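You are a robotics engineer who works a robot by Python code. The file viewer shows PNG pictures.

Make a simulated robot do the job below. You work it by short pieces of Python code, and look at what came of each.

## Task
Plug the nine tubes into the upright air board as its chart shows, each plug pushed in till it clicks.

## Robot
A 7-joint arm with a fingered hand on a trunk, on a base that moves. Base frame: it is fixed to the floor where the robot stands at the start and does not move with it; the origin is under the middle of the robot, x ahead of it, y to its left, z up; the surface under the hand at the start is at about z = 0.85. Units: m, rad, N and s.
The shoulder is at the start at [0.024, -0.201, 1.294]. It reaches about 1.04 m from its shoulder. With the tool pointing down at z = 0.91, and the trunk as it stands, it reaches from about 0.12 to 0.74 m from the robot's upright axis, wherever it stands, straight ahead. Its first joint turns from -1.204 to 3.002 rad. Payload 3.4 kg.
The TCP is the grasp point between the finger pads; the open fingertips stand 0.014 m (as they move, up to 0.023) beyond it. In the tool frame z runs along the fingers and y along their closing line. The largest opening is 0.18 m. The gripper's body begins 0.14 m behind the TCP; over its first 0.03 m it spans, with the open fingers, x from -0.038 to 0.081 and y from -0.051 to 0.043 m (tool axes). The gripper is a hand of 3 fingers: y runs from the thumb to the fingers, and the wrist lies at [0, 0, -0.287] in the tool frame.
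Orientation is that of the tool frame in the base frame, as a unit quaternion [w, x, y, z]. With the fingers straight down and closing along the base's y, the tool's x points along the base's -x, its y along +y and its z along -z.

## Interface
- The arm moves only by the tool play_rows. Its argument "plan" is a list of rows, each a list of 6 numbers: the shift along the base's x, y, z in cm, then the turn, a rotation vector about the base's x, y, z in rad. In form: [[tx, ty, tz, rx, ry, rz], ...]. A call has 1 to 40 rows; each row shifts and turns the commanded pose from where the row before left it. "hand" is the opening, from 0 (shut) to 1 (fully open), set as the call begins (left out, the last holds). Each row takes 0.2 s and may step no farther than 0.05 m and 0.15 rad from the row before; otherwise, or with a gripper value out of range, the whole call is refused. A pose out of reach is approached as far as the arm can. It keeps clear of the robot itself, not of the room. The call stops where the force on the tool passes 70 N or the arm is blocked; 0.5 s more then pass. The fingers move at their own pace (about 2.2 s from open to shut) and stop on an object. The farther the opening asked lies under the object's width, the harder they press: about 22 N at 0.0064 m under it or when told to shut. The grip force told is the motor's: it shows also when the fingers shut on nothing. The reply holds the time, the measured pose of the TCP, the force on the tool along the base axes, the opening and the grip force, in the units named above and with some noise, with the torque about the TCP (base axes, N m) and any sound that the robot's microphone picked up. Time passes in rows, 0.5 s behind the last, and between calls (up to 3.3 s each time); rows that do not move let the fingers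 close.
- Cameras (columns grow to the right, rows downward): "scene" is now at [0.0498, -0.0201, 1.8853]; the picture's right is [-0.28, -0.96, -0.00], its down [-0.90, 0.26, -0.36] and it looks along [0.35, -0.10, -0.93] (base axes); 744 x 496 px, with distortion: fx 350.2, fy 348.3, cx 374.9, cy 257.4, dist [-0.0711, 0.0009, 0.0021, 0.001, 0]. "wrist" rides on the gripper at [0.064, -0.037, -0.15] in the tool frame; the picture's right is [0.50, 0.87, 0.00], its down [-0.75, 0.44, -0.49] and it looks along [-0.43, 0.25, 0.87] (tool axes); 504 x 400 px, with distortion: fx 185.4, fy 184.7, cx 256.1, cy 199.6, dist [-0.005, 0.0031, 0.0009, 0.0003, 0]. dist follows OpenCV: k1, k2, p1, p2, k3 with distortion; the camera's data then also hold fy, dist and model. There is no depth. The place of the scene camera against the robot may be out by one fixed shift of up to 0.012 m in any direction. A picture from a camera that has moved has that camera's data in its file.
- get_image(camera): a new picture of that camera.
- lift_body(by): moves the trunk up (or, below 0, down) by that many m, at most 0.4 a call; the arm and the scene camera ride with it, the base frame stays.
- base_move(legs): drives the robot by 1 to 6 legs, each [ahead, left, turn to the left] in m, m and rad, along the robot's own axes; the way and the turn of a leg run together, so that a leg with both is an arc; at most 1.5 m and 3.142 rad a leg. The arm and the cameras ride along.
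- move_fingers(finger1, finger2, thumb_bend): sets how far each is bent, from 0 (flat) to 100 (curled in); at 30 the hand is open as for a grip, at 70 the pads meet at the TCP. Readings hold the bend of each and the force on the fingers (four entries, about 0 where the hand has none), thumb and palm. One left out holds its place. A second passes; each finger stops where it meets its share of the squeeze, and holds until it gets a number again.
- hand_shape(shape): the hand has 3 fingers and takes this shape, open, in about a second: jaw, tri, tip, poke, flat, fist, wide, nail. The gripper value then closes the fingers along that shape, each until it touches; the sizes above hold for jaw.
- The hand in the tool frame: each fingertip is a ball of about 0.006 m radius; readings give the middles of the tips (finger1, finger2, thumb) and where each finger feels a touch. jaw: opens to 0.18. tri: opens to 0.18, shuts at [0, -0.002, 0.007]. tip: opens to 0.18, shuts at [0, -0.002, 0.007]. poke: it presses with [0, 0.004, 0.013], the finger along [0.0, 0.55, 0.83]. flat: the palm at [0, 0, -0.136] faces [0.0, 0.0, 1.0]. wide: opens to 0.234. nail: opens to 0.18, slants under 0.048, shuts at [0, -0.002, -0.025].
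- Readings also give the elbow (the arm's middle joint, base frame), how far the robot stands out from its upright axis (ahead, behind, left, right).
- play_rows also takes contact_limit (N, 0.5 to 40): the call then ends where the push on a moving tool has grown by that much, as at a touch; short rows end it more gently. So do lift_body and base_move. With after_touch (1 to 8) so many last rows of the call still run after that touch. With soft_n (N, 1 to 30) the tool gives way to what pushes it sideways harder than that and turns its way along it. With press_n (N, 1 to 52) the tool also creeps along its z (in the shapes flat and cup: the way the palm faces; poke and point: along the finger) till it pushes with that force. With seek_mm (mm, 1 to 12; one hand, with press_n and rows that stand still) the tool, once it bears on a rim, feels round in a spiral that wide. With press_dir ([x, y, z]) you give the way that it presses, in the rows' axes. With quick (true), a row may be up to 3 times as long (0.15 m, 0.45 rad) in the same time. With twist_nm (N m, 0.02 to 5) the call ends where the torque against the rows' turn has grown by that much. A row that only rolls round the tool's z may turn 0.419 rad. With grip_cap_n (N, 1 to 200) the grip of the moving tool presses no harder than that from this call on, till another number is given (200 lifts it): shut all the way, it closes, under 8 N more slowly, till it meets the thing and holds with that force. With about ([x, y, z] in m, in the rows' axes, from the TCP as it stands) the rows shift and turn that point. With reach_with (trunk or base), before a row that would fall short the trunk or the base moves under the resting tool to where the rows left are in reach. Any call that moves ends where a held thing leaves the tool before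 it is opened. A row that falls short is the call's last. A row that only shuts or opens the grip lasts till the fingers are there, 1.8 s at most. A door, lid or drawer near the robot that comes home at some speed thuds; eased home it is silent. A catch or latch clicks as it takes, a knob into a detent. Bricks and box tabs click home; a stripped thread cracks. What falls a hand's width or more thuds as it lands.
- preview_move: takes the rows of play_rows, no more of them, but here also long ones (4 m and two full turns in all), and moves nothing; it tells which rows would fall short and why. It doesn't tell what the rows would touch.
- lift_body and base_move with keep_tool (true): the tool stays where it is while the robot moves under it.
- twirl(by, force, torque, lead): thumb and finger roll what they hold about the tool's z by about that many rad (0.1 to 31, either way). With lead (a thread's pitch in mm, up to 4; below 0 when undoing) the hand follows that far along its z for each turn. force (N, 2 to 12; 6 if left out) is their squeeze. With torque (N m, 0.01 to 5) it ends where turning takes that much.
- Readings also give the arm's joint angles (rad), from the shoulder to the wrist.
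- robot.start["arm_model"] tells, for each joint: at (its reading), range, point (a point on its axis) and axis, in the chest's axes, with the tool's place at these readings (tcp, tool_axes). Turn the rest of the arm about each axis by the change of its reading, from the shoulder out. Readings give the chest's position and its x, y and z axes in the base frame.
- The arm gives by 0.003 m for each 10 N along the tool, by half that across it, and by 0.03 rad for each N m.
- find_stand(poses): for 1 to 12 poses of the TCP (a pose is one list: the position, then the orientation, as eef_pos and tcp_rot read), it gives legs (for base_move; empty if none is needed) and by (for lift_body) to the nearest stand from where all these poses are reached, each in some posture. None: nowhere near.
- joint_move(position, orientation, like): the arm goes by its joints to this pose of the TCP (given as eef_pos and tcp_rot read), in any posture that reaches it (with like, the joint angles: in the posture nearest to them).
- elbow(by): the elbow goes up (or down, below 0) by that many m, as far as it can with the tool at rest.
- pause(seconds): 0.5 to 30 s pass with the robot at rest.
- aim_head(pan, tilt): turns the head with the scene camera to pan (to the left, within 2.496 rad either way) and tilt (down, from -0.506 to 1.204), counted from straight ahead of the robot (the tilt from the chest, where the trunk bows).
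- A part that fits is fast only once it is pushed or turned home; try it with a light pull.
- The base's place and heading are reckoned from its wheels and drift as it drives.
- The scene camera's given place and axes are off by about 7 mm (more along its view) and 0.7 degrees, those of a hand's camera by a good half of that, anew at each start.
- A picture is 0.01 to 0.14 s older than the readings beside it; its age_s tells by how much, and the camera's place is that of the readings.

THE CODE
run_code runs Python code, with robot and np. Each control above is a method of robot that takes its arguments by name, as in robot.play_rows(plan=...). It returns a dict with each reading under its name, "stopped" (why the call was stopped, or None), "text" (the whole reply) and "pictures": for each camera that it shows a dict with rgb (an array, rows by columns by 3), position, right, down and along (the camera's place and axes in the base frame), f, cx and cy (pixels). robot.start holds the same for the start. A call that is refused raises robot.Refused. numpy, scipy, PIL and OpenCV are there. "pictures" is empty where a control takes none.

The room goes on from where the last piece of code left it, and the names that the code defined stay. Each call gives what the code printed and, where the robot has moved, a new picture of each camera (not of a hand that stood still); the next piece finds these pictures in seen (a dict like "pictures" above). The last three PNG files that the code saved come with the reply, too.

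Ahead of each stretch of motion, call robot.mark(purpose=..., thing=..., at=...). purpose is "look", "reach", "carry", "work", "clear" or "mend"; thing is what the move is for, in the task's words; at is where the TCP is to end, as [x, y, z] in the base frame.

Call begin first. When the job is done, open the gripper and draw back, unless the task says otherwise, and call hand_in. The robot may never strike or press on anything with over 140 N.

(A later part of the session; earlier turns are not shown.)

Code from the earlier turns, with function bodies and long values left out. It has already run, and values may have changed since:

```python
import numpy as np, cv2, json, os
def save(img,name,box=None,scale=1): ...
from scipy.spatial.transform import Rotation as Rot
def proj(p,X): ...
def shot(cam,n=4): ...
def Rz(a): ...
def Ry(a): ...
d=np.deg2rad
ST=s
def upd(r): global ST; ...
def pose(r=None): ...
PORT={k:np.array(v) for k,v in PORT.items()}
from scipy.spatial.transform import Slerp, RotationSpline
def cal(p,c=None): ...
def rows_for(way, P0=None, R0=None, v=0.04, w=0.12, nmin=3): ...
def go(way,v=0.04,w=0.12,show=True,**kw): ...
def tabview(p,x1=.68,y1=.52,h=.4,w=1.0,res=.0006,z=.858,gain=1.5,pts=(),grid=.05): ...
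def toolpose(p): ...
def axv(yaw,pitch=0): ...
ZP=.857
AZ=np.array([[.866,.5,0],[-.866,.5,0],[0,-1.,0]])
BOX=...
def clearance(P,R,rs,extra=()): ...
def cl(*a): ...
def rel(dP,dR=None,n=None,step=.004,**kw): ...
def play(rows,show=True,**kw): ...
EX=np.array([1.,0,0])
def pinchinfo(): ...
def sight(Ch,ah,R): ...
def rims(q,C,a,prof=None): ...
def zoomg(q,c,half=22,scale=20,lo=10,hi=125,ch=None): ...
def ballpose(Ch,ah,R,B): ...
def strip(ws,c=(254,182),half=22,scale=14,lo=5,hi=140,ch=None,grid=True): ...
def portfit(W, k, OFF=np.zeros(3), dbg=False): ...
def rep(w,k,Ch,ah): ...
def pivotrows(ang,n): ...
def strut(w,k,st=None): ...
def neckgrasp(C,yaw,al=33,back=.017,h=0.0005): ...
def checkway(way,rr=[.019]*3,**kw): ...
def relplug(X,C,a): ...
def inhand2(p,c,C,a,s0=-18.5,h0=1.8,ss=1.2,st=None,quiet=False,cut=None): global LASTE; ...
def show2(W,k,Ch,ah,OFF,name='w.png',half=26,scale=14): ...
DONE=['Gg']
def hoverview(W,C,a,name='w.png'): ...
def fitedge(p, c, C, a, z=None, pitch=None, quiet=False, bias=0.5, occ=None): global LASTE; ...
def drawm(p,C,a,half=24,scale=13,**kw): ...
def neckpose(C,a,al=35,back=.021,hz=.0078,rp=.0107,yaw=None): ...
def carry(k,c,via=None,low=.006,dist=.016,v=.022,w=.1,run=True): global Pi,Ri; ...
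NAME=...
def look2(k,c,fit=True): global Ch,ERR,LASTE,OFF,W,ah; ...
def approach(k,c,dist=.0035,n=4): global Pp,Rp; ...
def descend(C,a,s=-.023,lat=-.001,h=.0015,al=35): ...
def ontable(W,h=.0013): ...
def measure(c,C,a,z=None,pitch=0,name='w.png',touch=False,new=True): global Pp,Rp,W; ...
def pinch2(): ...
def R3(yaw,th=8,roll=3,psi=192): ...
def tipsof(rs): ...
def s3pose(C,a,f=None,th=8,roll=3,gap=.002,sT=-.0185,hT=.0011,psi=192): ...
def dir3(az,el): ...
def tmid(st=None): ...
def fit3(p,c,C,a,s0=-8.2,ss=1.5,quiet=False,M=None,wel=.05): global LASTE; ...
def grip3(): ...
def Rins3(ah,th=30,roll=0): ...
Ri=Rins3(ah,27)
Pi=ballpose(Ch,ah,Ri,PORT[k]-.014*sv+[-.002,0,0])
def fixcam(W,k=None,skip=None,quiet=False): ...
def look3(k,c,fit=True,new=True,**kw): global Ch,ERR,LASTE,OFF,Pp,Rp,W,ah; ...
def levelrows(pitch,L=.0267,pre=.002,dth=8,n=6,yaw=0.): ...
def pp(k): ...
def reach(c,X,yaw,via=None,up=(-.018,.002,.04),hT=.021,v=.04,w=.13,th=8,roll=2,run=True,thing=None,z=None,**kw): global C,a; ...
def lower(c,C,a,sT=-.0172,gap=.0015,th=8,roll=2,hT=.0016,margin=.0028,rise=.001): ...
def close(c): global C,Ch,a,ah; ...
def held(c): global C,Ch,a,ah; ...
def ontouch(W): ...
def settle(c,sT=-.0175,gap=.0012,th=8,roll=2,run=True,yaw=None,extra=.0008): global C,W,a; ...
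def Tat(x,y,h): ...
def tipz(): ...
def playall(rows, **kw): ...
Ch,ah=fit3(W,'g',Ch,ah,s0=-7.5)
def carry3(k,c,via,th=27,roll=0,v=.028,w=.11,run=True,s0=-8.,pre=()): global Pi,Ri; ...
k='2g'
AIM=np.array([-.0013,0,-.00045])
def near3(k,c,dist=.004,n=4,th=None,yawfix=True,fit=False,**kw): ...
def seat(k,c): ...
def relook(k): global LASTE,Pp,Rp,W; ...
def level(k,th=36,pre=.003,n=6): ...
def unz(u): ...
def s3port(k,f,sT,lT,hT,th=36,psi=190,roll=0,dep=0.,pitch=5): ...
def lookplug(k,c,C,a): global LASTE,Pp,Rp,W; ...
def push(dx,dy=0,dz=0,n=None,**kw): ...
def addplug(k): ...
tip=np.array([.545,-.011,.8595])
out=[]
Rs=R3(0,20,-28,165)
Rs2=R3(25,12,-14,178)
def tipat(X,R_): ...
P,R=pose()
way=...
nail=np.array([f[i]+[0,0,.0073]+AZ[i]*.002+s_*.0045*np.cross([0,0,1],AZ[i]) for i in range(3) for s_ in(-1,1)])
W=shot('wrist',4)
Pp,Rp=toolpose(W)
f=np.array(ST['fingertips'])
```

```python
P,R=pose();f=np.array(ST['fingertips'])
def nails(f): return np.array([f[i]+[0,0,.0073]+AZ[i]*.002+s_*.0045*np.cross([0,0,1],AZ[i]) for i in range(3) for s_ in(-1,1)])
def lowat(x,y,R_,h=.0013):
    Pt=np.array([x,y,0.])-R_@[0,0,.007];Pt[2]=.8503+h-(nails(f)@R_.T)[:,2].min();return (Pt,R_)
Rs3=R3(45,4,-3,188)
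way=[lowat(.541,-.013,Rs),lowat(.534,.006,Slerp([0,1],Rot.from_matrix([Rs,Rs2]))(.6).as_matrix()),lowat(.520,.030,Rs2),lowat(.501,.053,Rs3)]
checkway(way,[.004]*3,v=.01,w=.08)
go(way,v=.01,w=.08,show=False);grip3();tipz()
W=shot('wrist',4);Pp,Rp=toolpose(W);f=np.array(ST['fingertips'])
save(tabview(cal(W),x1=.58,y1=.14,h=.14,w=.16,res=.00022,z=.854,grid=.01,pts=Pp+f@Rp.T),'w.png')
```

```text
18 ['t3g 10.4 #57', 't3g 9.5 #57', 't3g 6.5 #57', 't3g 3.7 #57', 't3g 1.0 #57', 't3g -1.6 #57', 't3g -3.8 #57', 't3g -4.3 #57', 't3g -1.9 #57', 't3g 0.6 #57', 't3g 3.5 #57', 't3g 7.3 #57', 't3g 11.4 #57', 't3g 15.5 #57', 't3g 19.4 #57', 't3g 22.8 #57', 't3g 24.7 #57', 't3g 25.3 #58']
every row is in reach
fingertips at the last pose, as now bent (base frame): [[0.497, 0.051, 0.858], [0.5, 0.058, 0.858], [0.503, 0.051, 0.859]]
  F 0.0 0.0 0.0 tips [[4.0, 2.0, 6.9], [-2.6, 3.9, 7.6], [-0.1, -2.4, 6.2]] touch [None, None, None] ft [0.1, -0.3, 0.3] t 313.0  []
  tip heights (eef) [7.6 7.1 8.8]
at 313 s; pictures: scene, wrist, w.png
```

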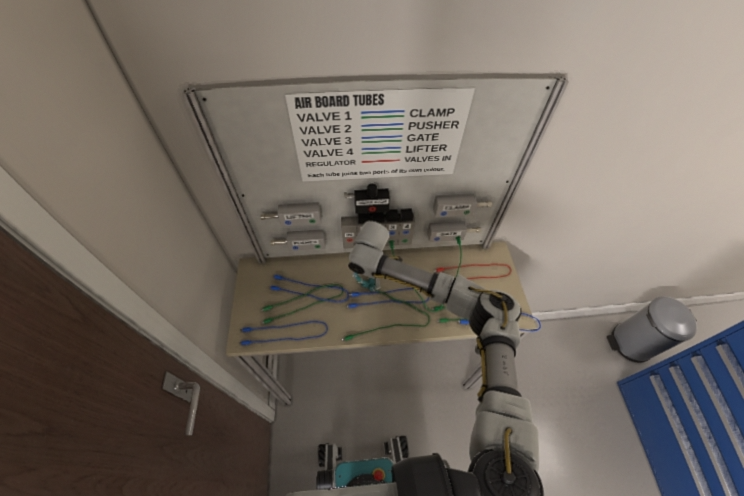

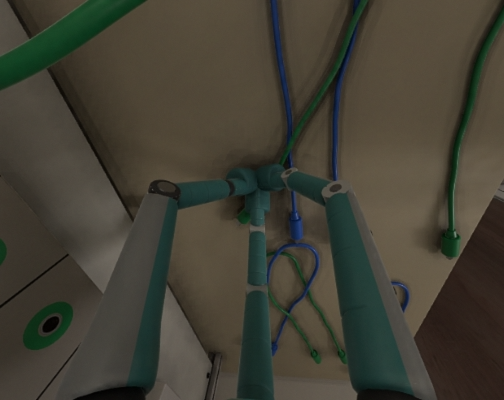

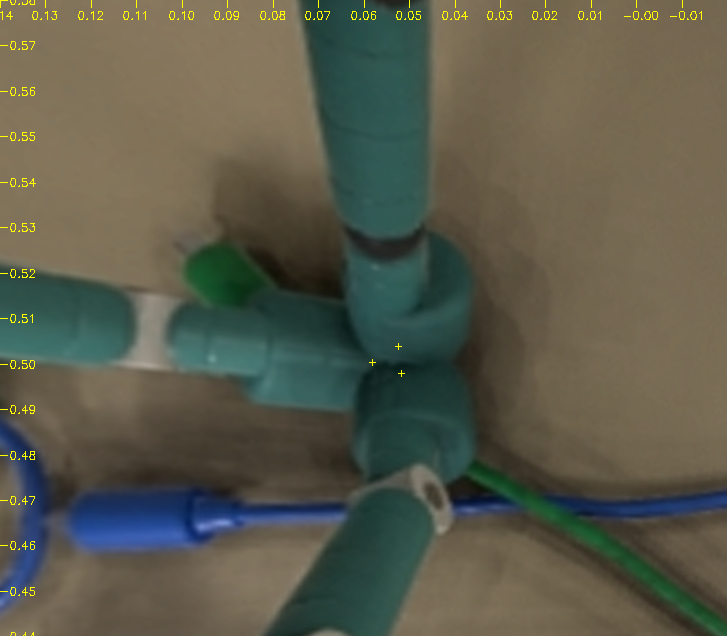

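```python
rs3=[.0068,.0068,.016]
C=np.array([.513,.082,ZP]);a=axv(52)
Pt,Rt=s3pose(C,a,th=2,roll=-1,hT=.02,gap=.0025,sT=-.018);P,R=pose()
robot.mark(purpose='reach',thing='green tube plug',at=(Pt-[0,0,.019]).round(3).tolist())
go([(P+[.001,-.001,.015],R),(Pt,Rt)],v=.012,show=False,hand=.02)
r=upd(robot.move_fingers(finger1=70,finger2=70,thumb_bend=62));grip3()
C,a=measure('g',C,a)
```

```text
F 0.0 0.0 0.0 tips [[5.6, 2.4, 8.3], [-6.2, 3.8, 6.6], [-0.9, -25.1, 6.8]] touch [None, None, None] ft [-0.04, 0.08, 0.02] t 315.4  []
edgefit [515.25  82.76  44.92   0.33] z 857.0 pitch 0 rms 0.15 n 48
tips rel. plug [[-18.9, 7.2, 18.1], [-8.3, 12.4, 20.2], [-3.9, -16.6, 20.5]] pic-eef [ 2.4 -0.5  0.4]
at 315 s; pictures: scene, wrist, w.png
```

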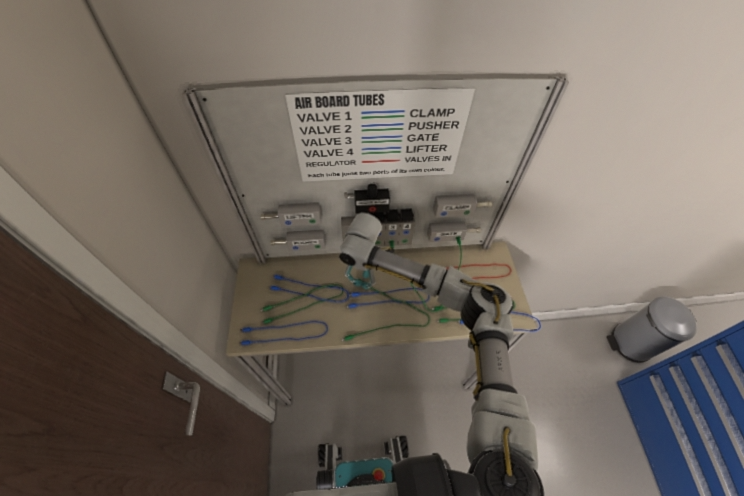

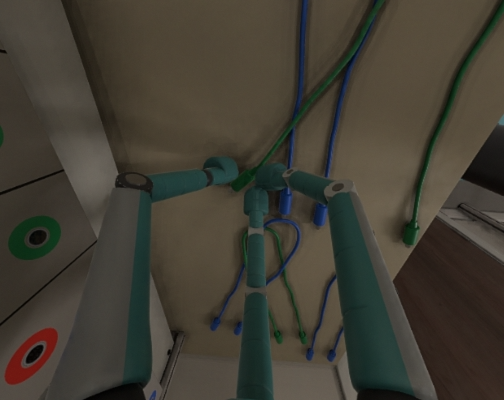

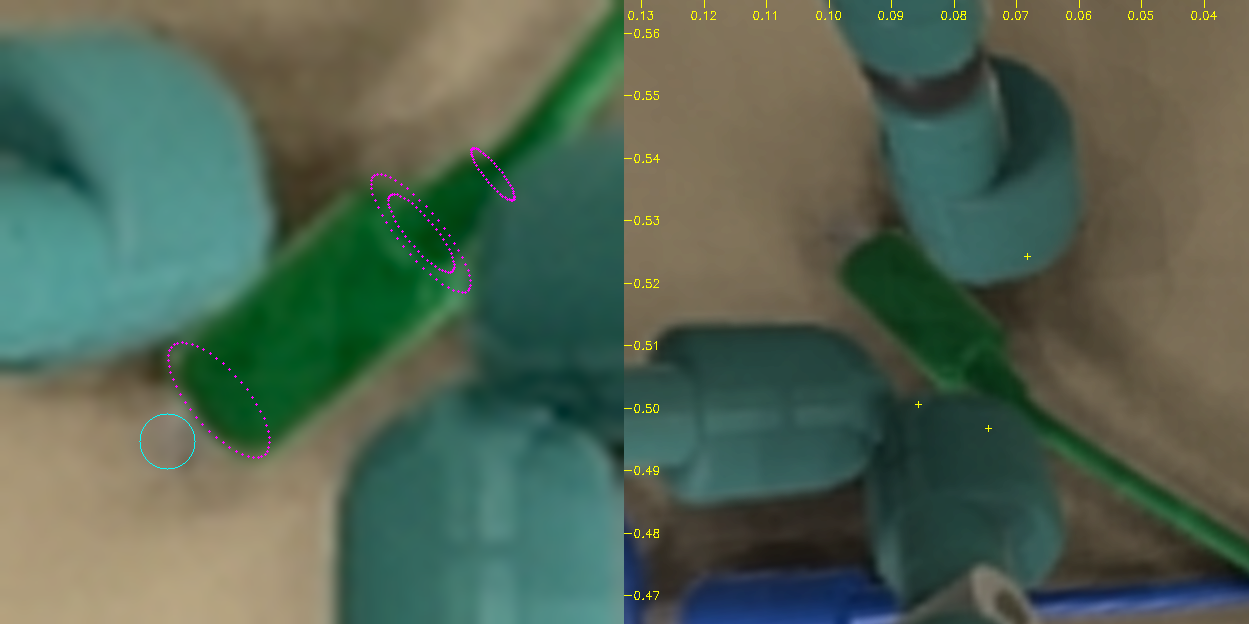

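```python
def lower(c,sT=-.0172,gap=.002,margin=.003,lim=1.8):
    global C,a,W
    f=np.array(ST['fingertips'])
    th=float(np.clip(np.rad2deg((f[1,2]-f[0,2])/.012)+2,0,4))
    best=min(np.arange(-6,4,.5),key=lambda ro:abs((f@R3(0,th,ro).T)[2,2]-(f@R3(0,th,ro).T)[:2,2].min()-.0012))
    Pt,Rt=s3pose(C,a,f=f,hT=.0008+margin,gap=gap,sT=sT,th=th,roll=best)
    dP=Pt-Pp;dR=Rot.from_matrix(Rt@Rp.T).as_rotvec();z0=pose()[0][2]
    print('  th %.1f roll %.1f'%(th,best),'move',(dP*1e3).round(1),np.rad2deg(dR).round(1),cl(Pt,Rt,[.007,.007,.025]))
    rows=rel(dP*[1,1,.4],dR,n=2)+rel(dP*[0,0,.48],n=2)+rel(dP*[0,0,.12],n=1)+rel([0,0,-.0066],n=11)
    r=play(rows,contact_limit=lim,grip_cap_n=40,show=False);grip3();tipz()
    W=ontouch(shot('wrist',6));C,a=measure(c,C,a,new=False)
lower('g')
```

```text
th 0.0 roll 0.5 move [  0.    2.8 -14.6] [-0.8  2.5 -7. ] reg 16.2 #75
  F 0.0 1.6 0.0 tips [[5.9, 2.8, 6.8], [-6.1, 2.9, 7.1], [0.0, -24.4, 6.8]] touch [None, [-3.7, 1.4, 12.4], None] ft [-0.8, 0.0, 1.6] t 319.6 stopped in row 16: the force on the tool changed by as much as was asked; the commanded pose now lies on the row's line, as far along as the tool got []
  tip heights (eef) [7.9 7.6 7.7]
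  touch z corr -1.7
edgefit [513.3   81.82  45.6   -0.13] z 857.0 pitch 0 rms 0.27 n 39
tips rel. plug [[-15.5, 11.1, -1.1], [-3.7, 13.6, -1.4], [-4.2, -14.3, -1.4]] pic-eef [-0.5  0.3 -2.3]
at 320 s; pictures: scene, wrist, w.png
```

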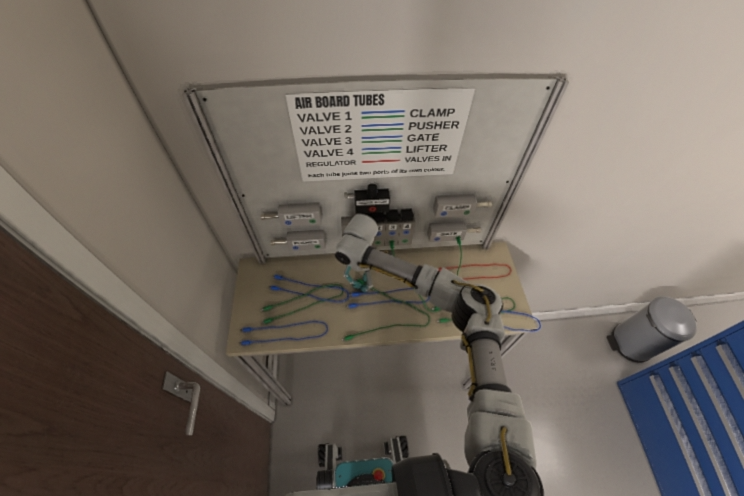

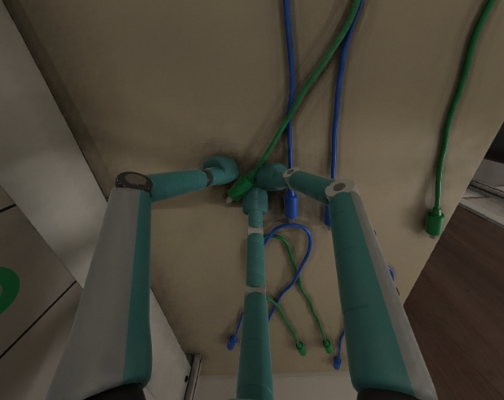

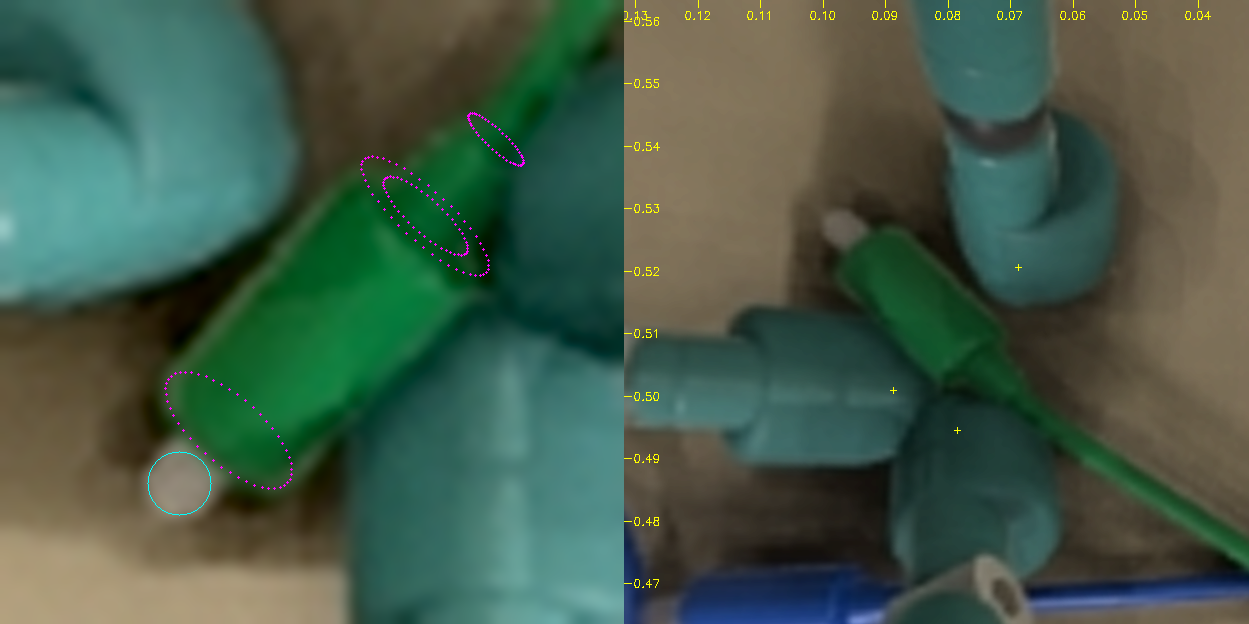

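```python
def ontouch(W):
    Pp,Rp=toolpose(W);f=np.array(ST['fingertips']);z=(Pp+f@Rp.T)[:,2].min()
    q=dict(W);q['position']=np.array(W['position'])+[0,0,.8503+.0072-z];print('  touch z corr %.1f'%((.8575-z)*1e3));return q
P,R=pose();f=np.array(ST['fingertips'])
play(rel([0,0,0],-a*d(2.5),n=2),about=(R@f[1]).tolist(),show=False);grip3();tipz()
r=upd(robot.move_fingers(finger1=70.2,finger2=70.3,thumb_bend=70));grip3();tipz()
held('g')
```

```text
F 0.0 1.2 0.0 tips [[5.9, 2.8, 6.8], [-6.1, 2.9, 7.1], [0.0, -24.4, 6.8]] touch [None, [-2.1, 5.1, 10.9], None] ft [-0.4, 0.1, 0.7] t 320.4  []
  tip heights (eef) [6.6 6.2 7.3]
  F 8.6 8.4 16.1 tips [[5.5, 5.8, 7.5], [-5.2, 6.1, 7.4], [0.1, -12.8, 9.3]] touch [[5.3, 2.9, 9.8], [-5.9, 3.1, 8.2], [-1.1, -10.1, 9.1]] ft [0.3, -0.49, 2.87] t 321.7  []
  tip heights (eef) [7.  7.1 5.8]
edgefit [510.15  85.21  46.92   0.08] z 857.0 pitch 0 rms 0.31 n 25
tips rel. plug [[-16.0, 8.4, 0.2], [-5.5, 10.6, 0.2], [-7.4, -9.0, -1.1]] pic-eef [ 1.4 -0.7 -0.2]
  touches rel plug [[-4.3, 7.7, -0.5], [-6.7, -6.2, -1.0]]
  in hand [-8.7 -5.3  7.9] az 190.3
at 322 s; pictures: scene, wrist, w.png
```

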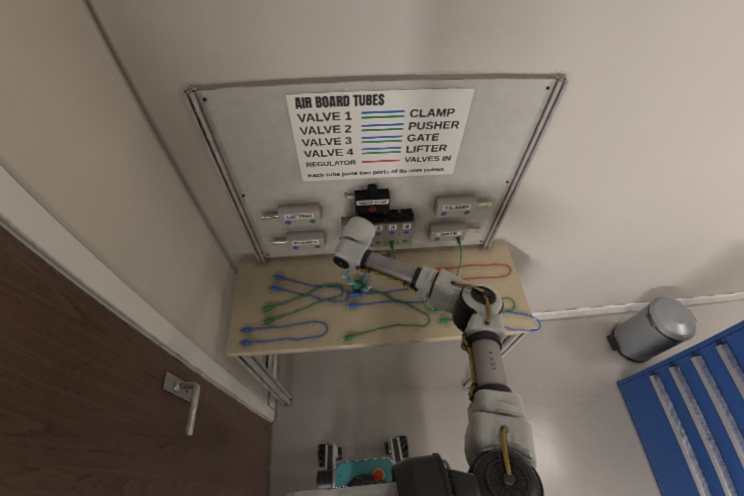

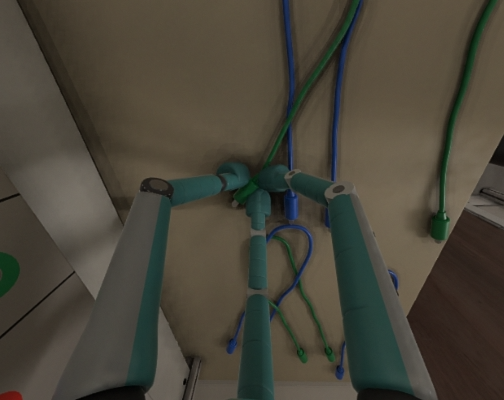

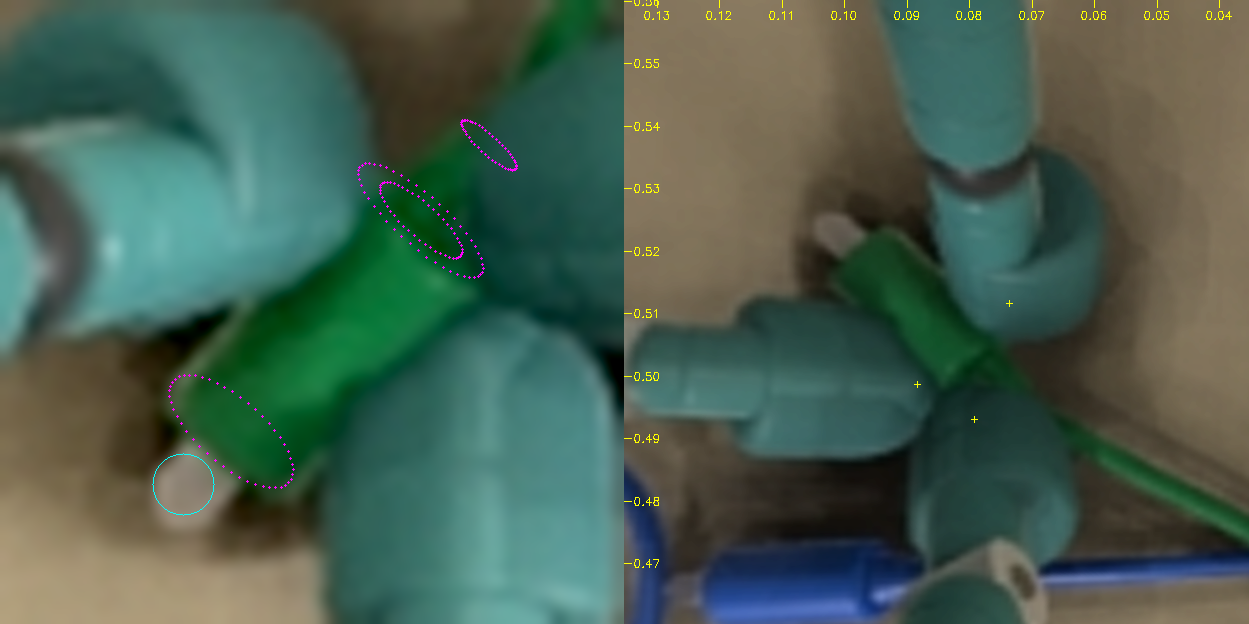

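```python
def rsnow():
    f=np.array(ST['fingertips']);return [float(f[i]@AZ[i]) for i in range(3)]
def carry3(k,c,via,th=23,roll=0,v=.028,w=.11,run=True,s0=-6.,lift=.012,minc=3):
    global Ri,Pi
    Ri=Rins3(ah,th,roll);sv=sight(Ch,ah,Ri)
    Pi=ballpose(Ch,ah,Ri,PORT[k]-.016*sv+[-.004,0,-.001])
    P,R=pose();sl=Slerp([0,1],Rot.from_matrix([R,Ri]))
    way=([(P+[0,0,lift],R)] if lift else [])+[(np.array(p_,float),sl(t_).as_matrix()) for p_,t_ in via]+[(Pi+[-.022,0,.004],sl(.95).as_matrix()),(Pi,Ri)]
    ok=checkway(way,rsnow(),v=v,w=w)
    print('at hole',cl(ballpose(Ch,ah,Ri,PORT[k]),Ri,rsnow()))
    if not run or ok<minc: print('NOT RUN');return
    robot.mark(purpose='carry',thing='plug to port '+NAME[k],at=Pi.round(3).tolist())
    playall(rows_for(way,v=v,w=w));grip3()
    if tmid() is not None: look3(k,c,s0=s0)
def checkway(way,rr=[.019]*3,**kw):
    rows=np.array(rows_for(way,**kw));P,R=pose();out=[]
    for r_ in rows:
        P=P+r_[:3]/100;R=Rot.from_rotvec(r_[3:]).as_matrix()@R;out.append(clearance(P,R,rr)[0])
    i=int(np.argmin([o[1][0] for o in out]));t=robot.preview_move(plan=rows.tolist()[:40])['text']
    print('  way: %d rows, least clearance'%len(rows),out[i][0],float(out[i][1][0]),'#%d'%out[i][1][1],'at row',i,'|',t.split('\nfingertips')[0])
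    return out[i][1][0] if 'every row is in reach' in t else -99
carry3(k,'g',[((.505,.06,.935),.5)])
```

```text
way: 12 rows, least clearance t3g 11.3 #45 at row 11 | every row is in reach
at hole valves 3.0 #34
  F 7.0 8.7 15.1 tips [[5.9, 5.1, 8.9], [-5.2, 6.1, 7.4], [0.1, -12.8, 9.3]] touch [[5.4, 1.1, 9.4], [-4.6, 2.2, 7.8], [-1.8, -10.4, 9.1]] ft [-0.4, -0.1, -0.5] t 324.7  []
portfit n 50 r 9.31 rms 0.17
fixcam ['Gb', 'Ir', '2b', '4b', '4g', '2g'] [ 0.24  1.2   0.78  0.02 -0.17 -0.06] res px 0.06
inhand C [-9.2 -4.9  8.8] az 187.9 el 3.8 bias 0.12 pinch at [-6.1 -0.1 -0. ] ball [-27.5  -7.4  10.1] rms 0.19 n 17
ball-port [-14.4  -1.5   7.9] plug yaw 2.4 pitch 19.1
at 325 s; pictures: scene, wrist, w.png
```

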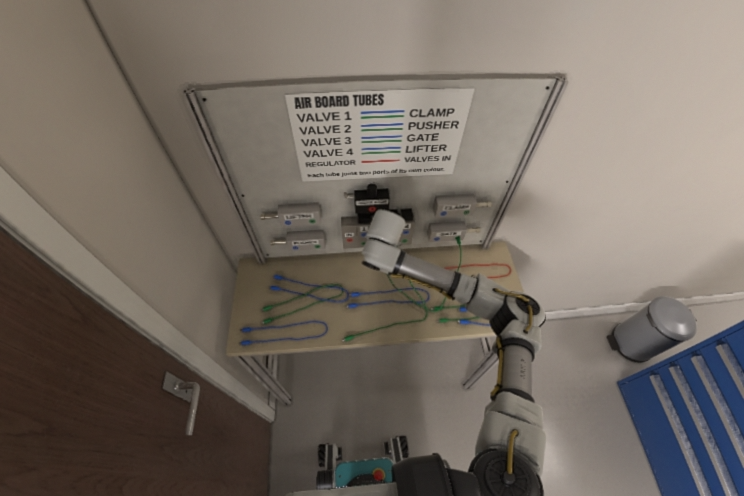

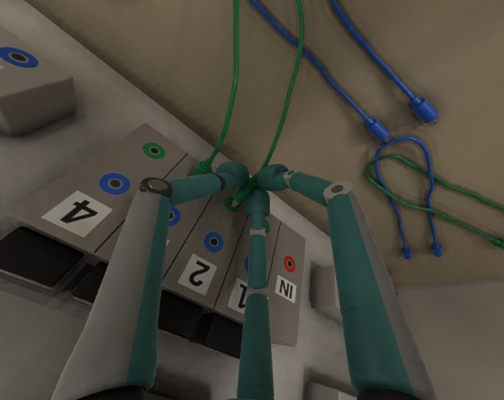

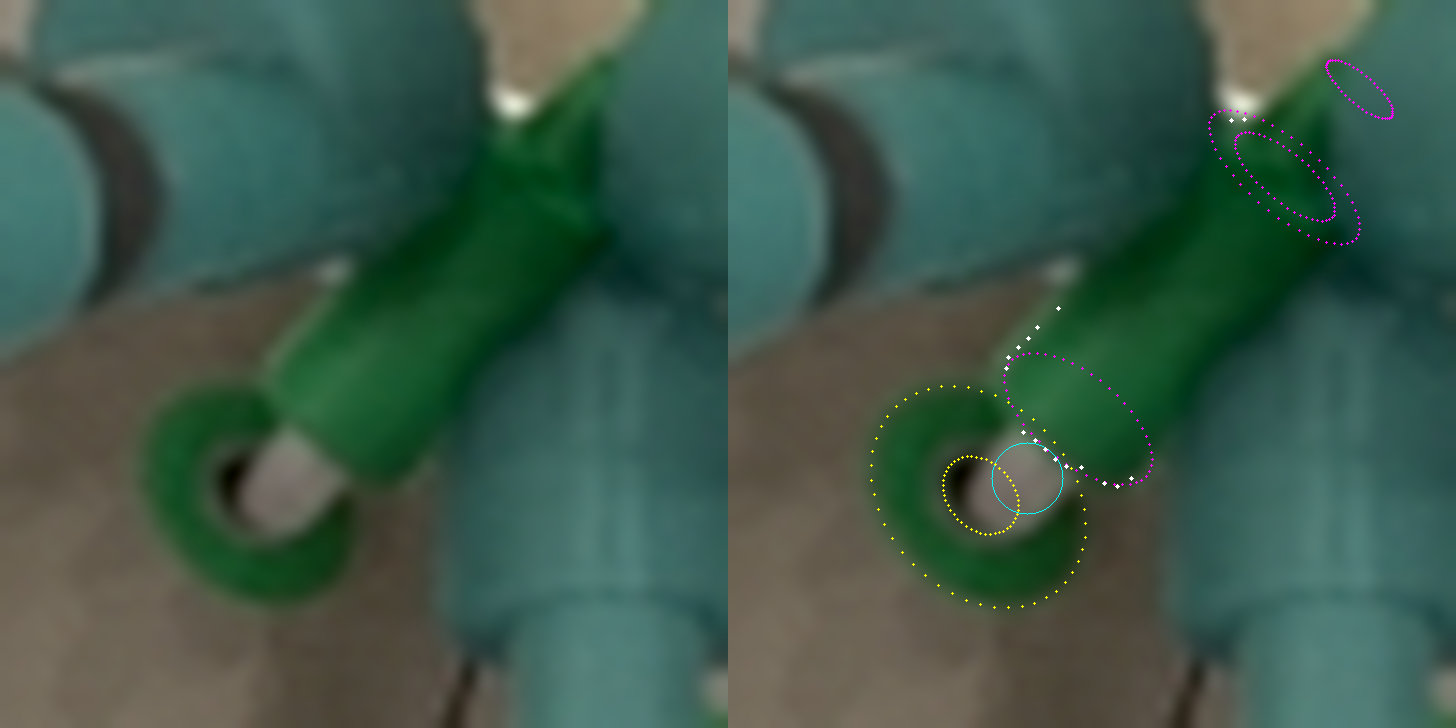

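```python
def near3(k,c,dist=.004,n=4,th=None,yawfix=True,fit=False,**kw):
    aw=Rp@ah;Rt=Rz(-np.arctan2(aw[1],aw[0]))@Rp if yawfix else Rp
    rs=rsnow()
    if th is None:
        while clearance(ballpose(Ch,ah,Rt,PORT[k]+AIM),Rt,rs)[0][1][0]<3.5 and Rt[0,2]<.55: Rt=Ry(-d(1))@Rt
    else: Rt=Ry(-(d(th)-np.arcsin(Rt[0,2])))@Rt
    sv=sight(Ch,ah,Rt);Pt=ballpose(Ch,ah,Rt,PORT[k]+AIM-dist*sv)
    robot.mark(purpose='work',thing='plug into port '+NAME[k],at=(Pt+[.011,0,.01]).round(3).tolist())
    print('move',((Pt-Pp)*1e3).round(1),'tilt %.1f'%np.rad2deg(np.arcsin(Rt[0,2])),'clear',cl(Pt+dist*sv,Rt,rs))
    playall(rel(Pt-Pp,Rot.from_matrix(Rt@Rp.T).as_rotvec(),n=n));grip3()
    look3(k,c,fit=fit,**kw)
near3(k,'g')
```

```text
move [10.2  2.  -5.9] tilt 22.9 clear valves 3.6 #34
  F 7.0 8.8 15.3 tips [[5.9, 5.1, 8.9], [-5.2, 6.1, 7.4], [0.1, -12.8, 9.3]] touch [[5.0, 1.0, 8.9], [-5.2, 2.0, 8.6], [-1.0, -10.0, 9.4]] ft [0.1, 0.3, 0.7] t 326.1  []
portfit n 44 r 9.27 rms 0.22
fixcam ['Ir', '2b', '4b', '4g', '2g'] [-0.59  2.88  0.74  0.08 -0.1   0.06] res px 0.09
ball-port [-4.7 -0.4  0.9] plug yaw 0.2 pitch 18.9
at 326 s; pictures: scene, wrist, w.png
```

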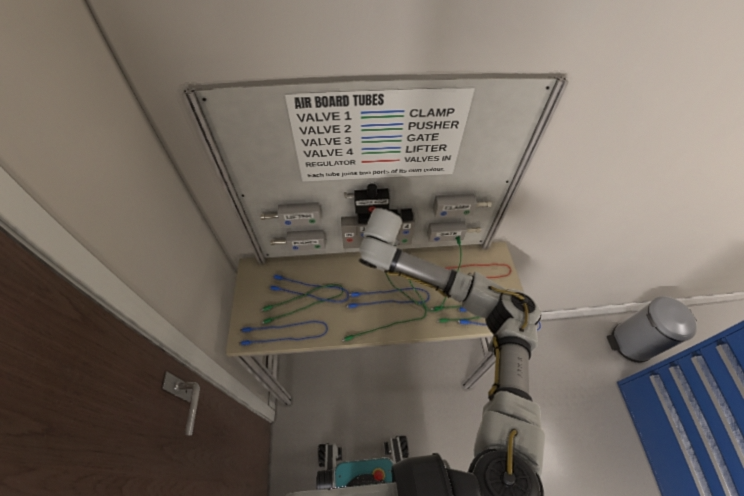

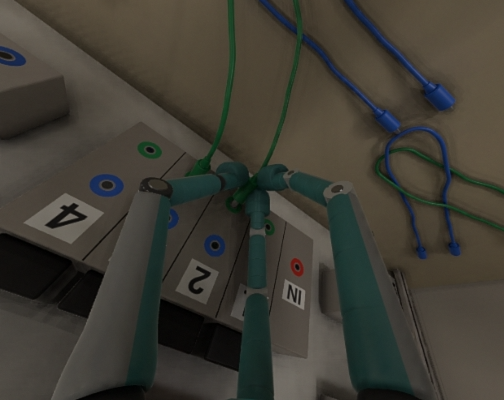

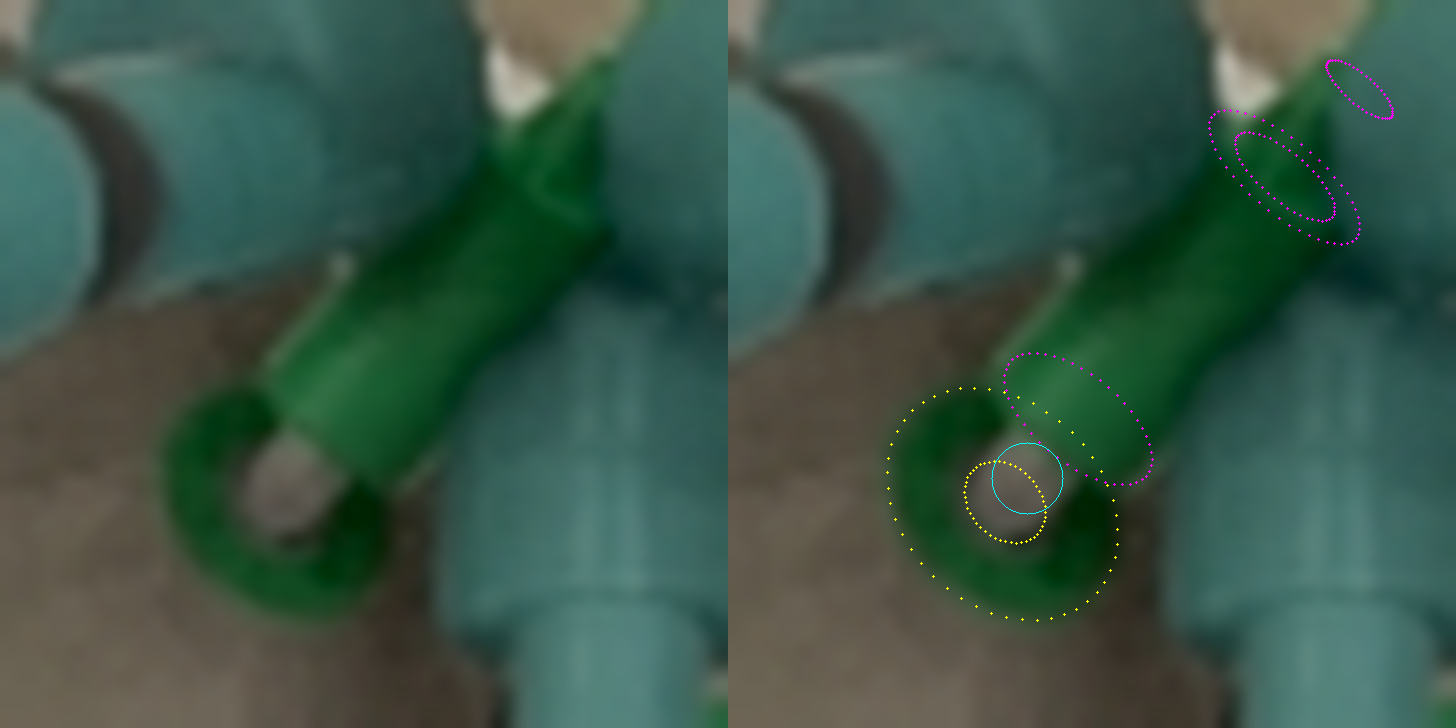

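```python
AIM=np.array([-.0016,.0001,-.0008])
seat(k,'g')
```

```text
seat [ 3.1  0.5 -1.7]
  F 7.0 8.6 15.4 tips [[5.9, 5.1, 8.9], [-5.2, 6.1, 7.4], [0.1, -12.8, 9.3]] touch [[4.8, 1.3, 8.6], [-5.1, 1.6, 8.2], [-1.2, -10.5, 9.3]] ft [-1.2, -0.6, -1.5] t 327.8  []
portfit n 43 r 9.19 rms 0.21
fixcam ['Ir', '2b', '4b', '4g', '2g'] [-0.96  1.3   0.52  0.   -0.    0.04] res px 0.10
ball-port [ 0.7  0.6 -2.5] plug yaw 0.1 pitch 18.9
at 328 s; pictures: scene, wrist, w.png
```

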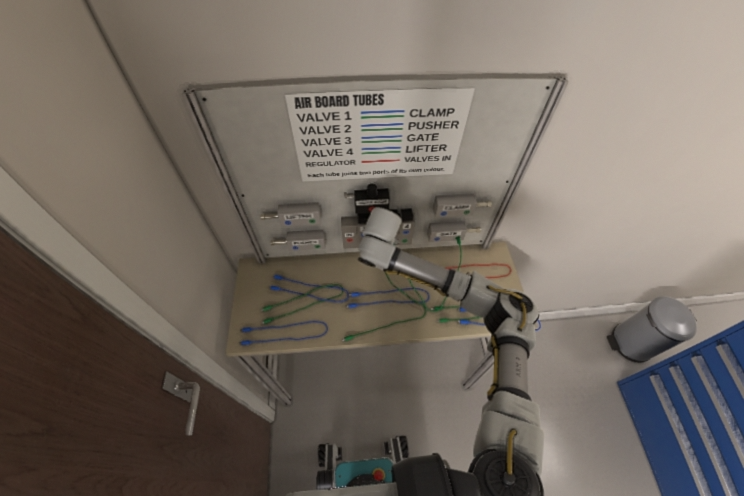

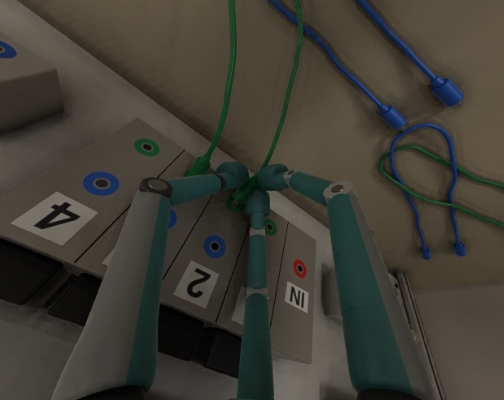

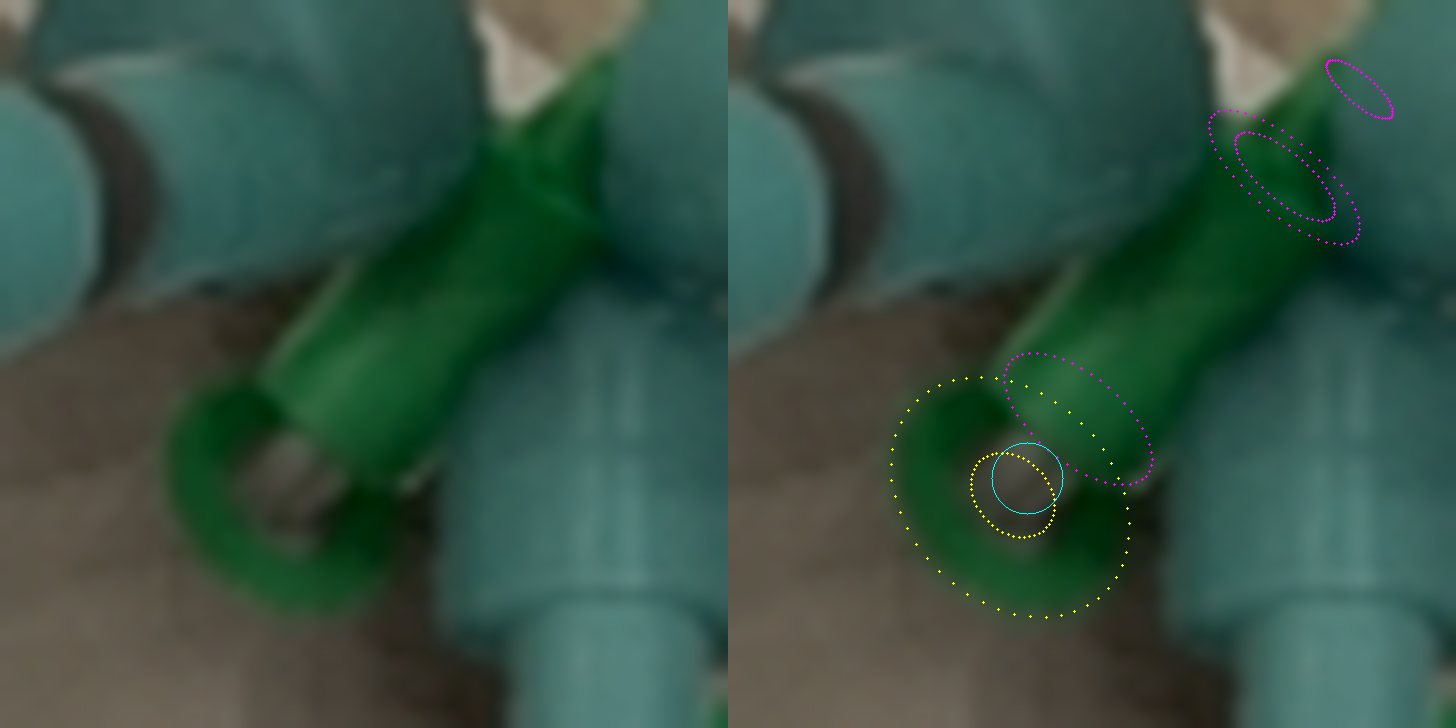

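```python
h=push(.0025,0,.0003)
look3(k,'g',fit=False);v=pp(k)
```

```text
F 7.7 9.2 16.1 tips [[5.9, 3.3, 9.0], [-5.2, 5.9, 6.4], [-0.2, -14.3, 8.9]] touch [[5.7, 0.2, 8.8], [-4.3, 2.7, 8.8], [-0.4, -10.3, 9.0]] ft [-5.44, -0.12, -0.97] t 328.6  []
portfit n 42 r 9.29 rms 0.16
fixcam ['Ir', '2b', '4b', '4g', '2g'] [-0.22  2.32  0.9   0.06 -0.07  0.02] res px 0.10
ball-port [ 1.8  0.5 -2.6] plug yaw 0.2 pitch 18.7
  port - pinch [22.1 -0.6 11.3] tilt 22.6
at 329 s; pictures: scene, wrist, w.png
```

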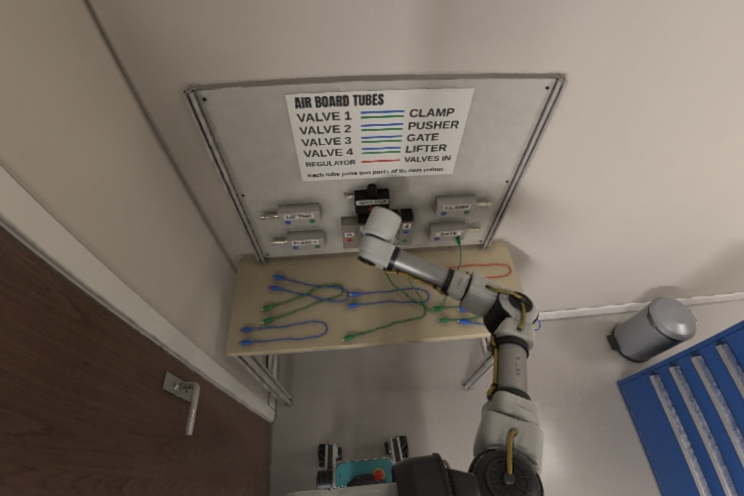

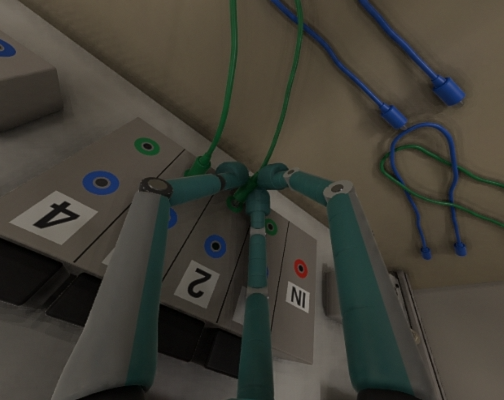

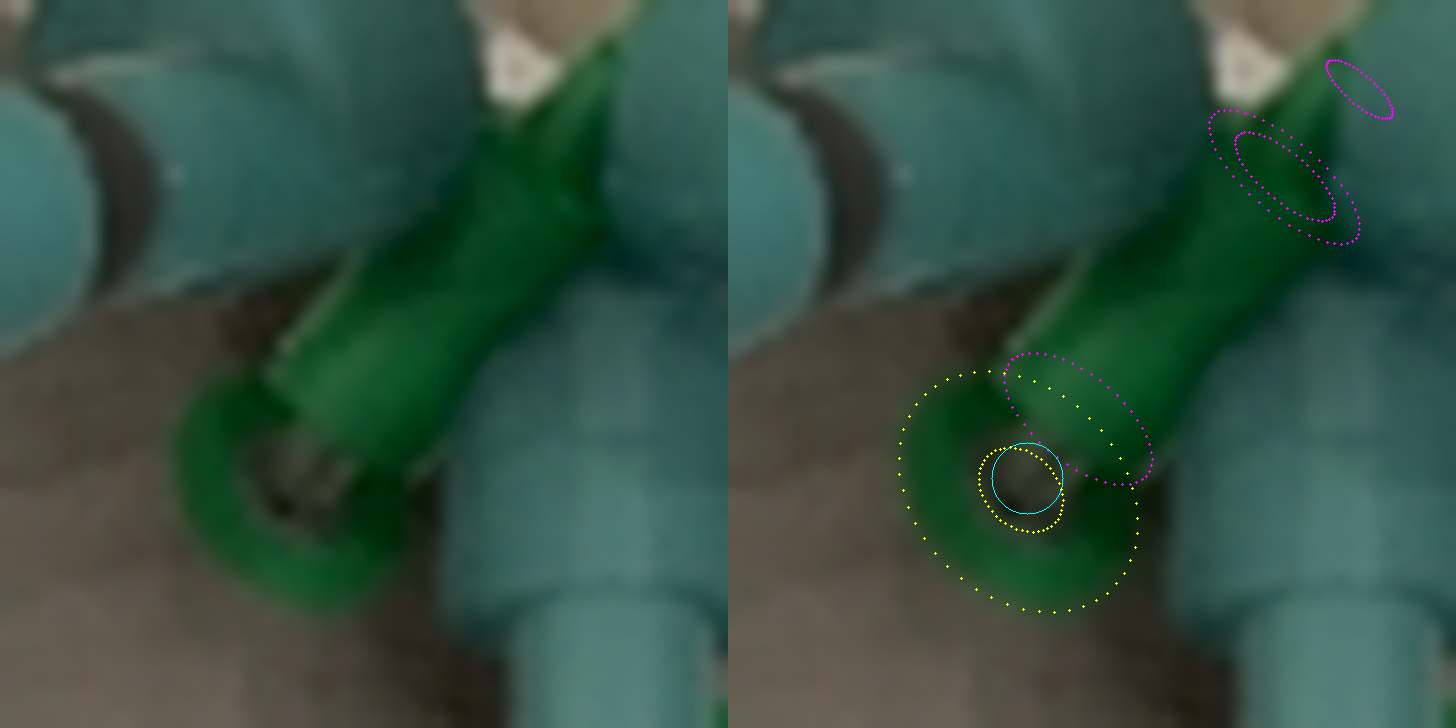

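```python
v=level(k,th=32,pre=.001)
```

```text
port - pinch [22.1 -0.6 11.3] tilt 22.6
  F 7.3 8.0 12.9 tips [[7.8, 4.3, 8.5], [-4.9, 4.9, 7.2], [-0.5, -12.9, 8.9]] touch [[8.2, 0.3, 11.0], [-5.7, 2.2, 13.4], [0.3, -9.6, 11.1]] ft [-5.54, -0.56, -2.65] t 330.4  []
  port - pinch [21.6 -0.   2.5] tilt 32.0
at 330 s; pictures: scene, wrist, w.png
```

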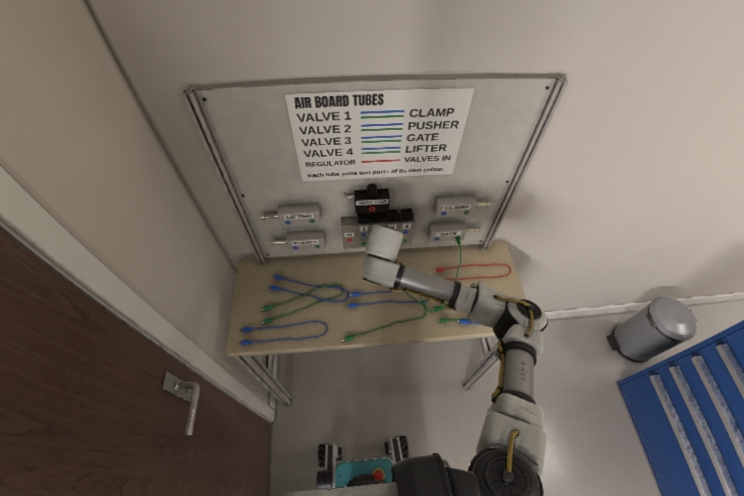

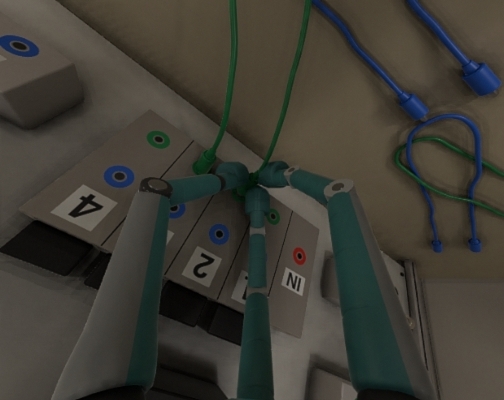

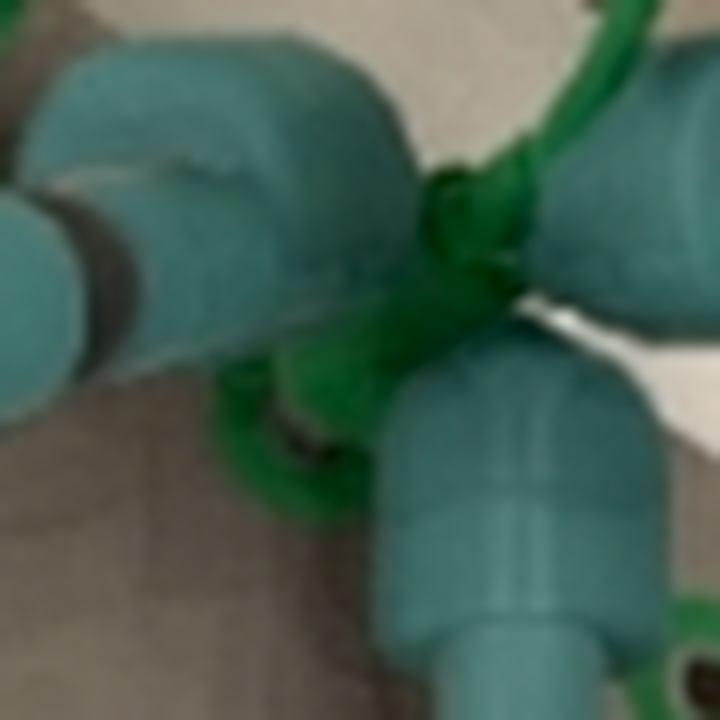

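```python
P,R=pose();ab=PORT[k]-Pp
h=playall(rel([.002,0,.0015],[0,d(3),0],n=4)+[[0]*6]*2,about=ab.tolist());grip3()
v=relook(k)
def overlay(k,models,half=20,scale=18):
    q=cal(W);im,fz=zoomg(q,proj(q,PORT[k]-.014*EX),half,scale,5,110);im2=im.copy()
    for (dep,yw,pt),col in zip(models,((255,0,255),(255,255,0),(0,255,255))):
        aa=axv(yw,pt);Cc=PORT[k]+[dep,0,0]-.019*aa
        for rg in rims(q,Cc,aa,[(12.,6.2),(-11.5,6.2),(-19.5,2.7)]):
            for p_ in fz(rg): cv2.circle(im2,(int(round(p_[0])),int(round(p_[1]))),1,col,-1)
    save(np.hstack([im,im2]),'w.png')
overlay(k,[(.001,0,0),(.001,0,7)]);print(cl(Pp,Rp,rsnow()))
```

```text
F 1.3 0.1 4.0 tips [[4.4, 7.4, 7.1], [-5.8, 3.3, 7.5], [0.5, -7.2, 7.8]] touch [[2.5, 4.7, 11.0], None, [0.8, -5.5, 12.9]] ft [-4.54, -0.95, 1.33] t 332.1  []
valves 9.4 #34
at 332 s; pictures: scene, wrist, w.png
```

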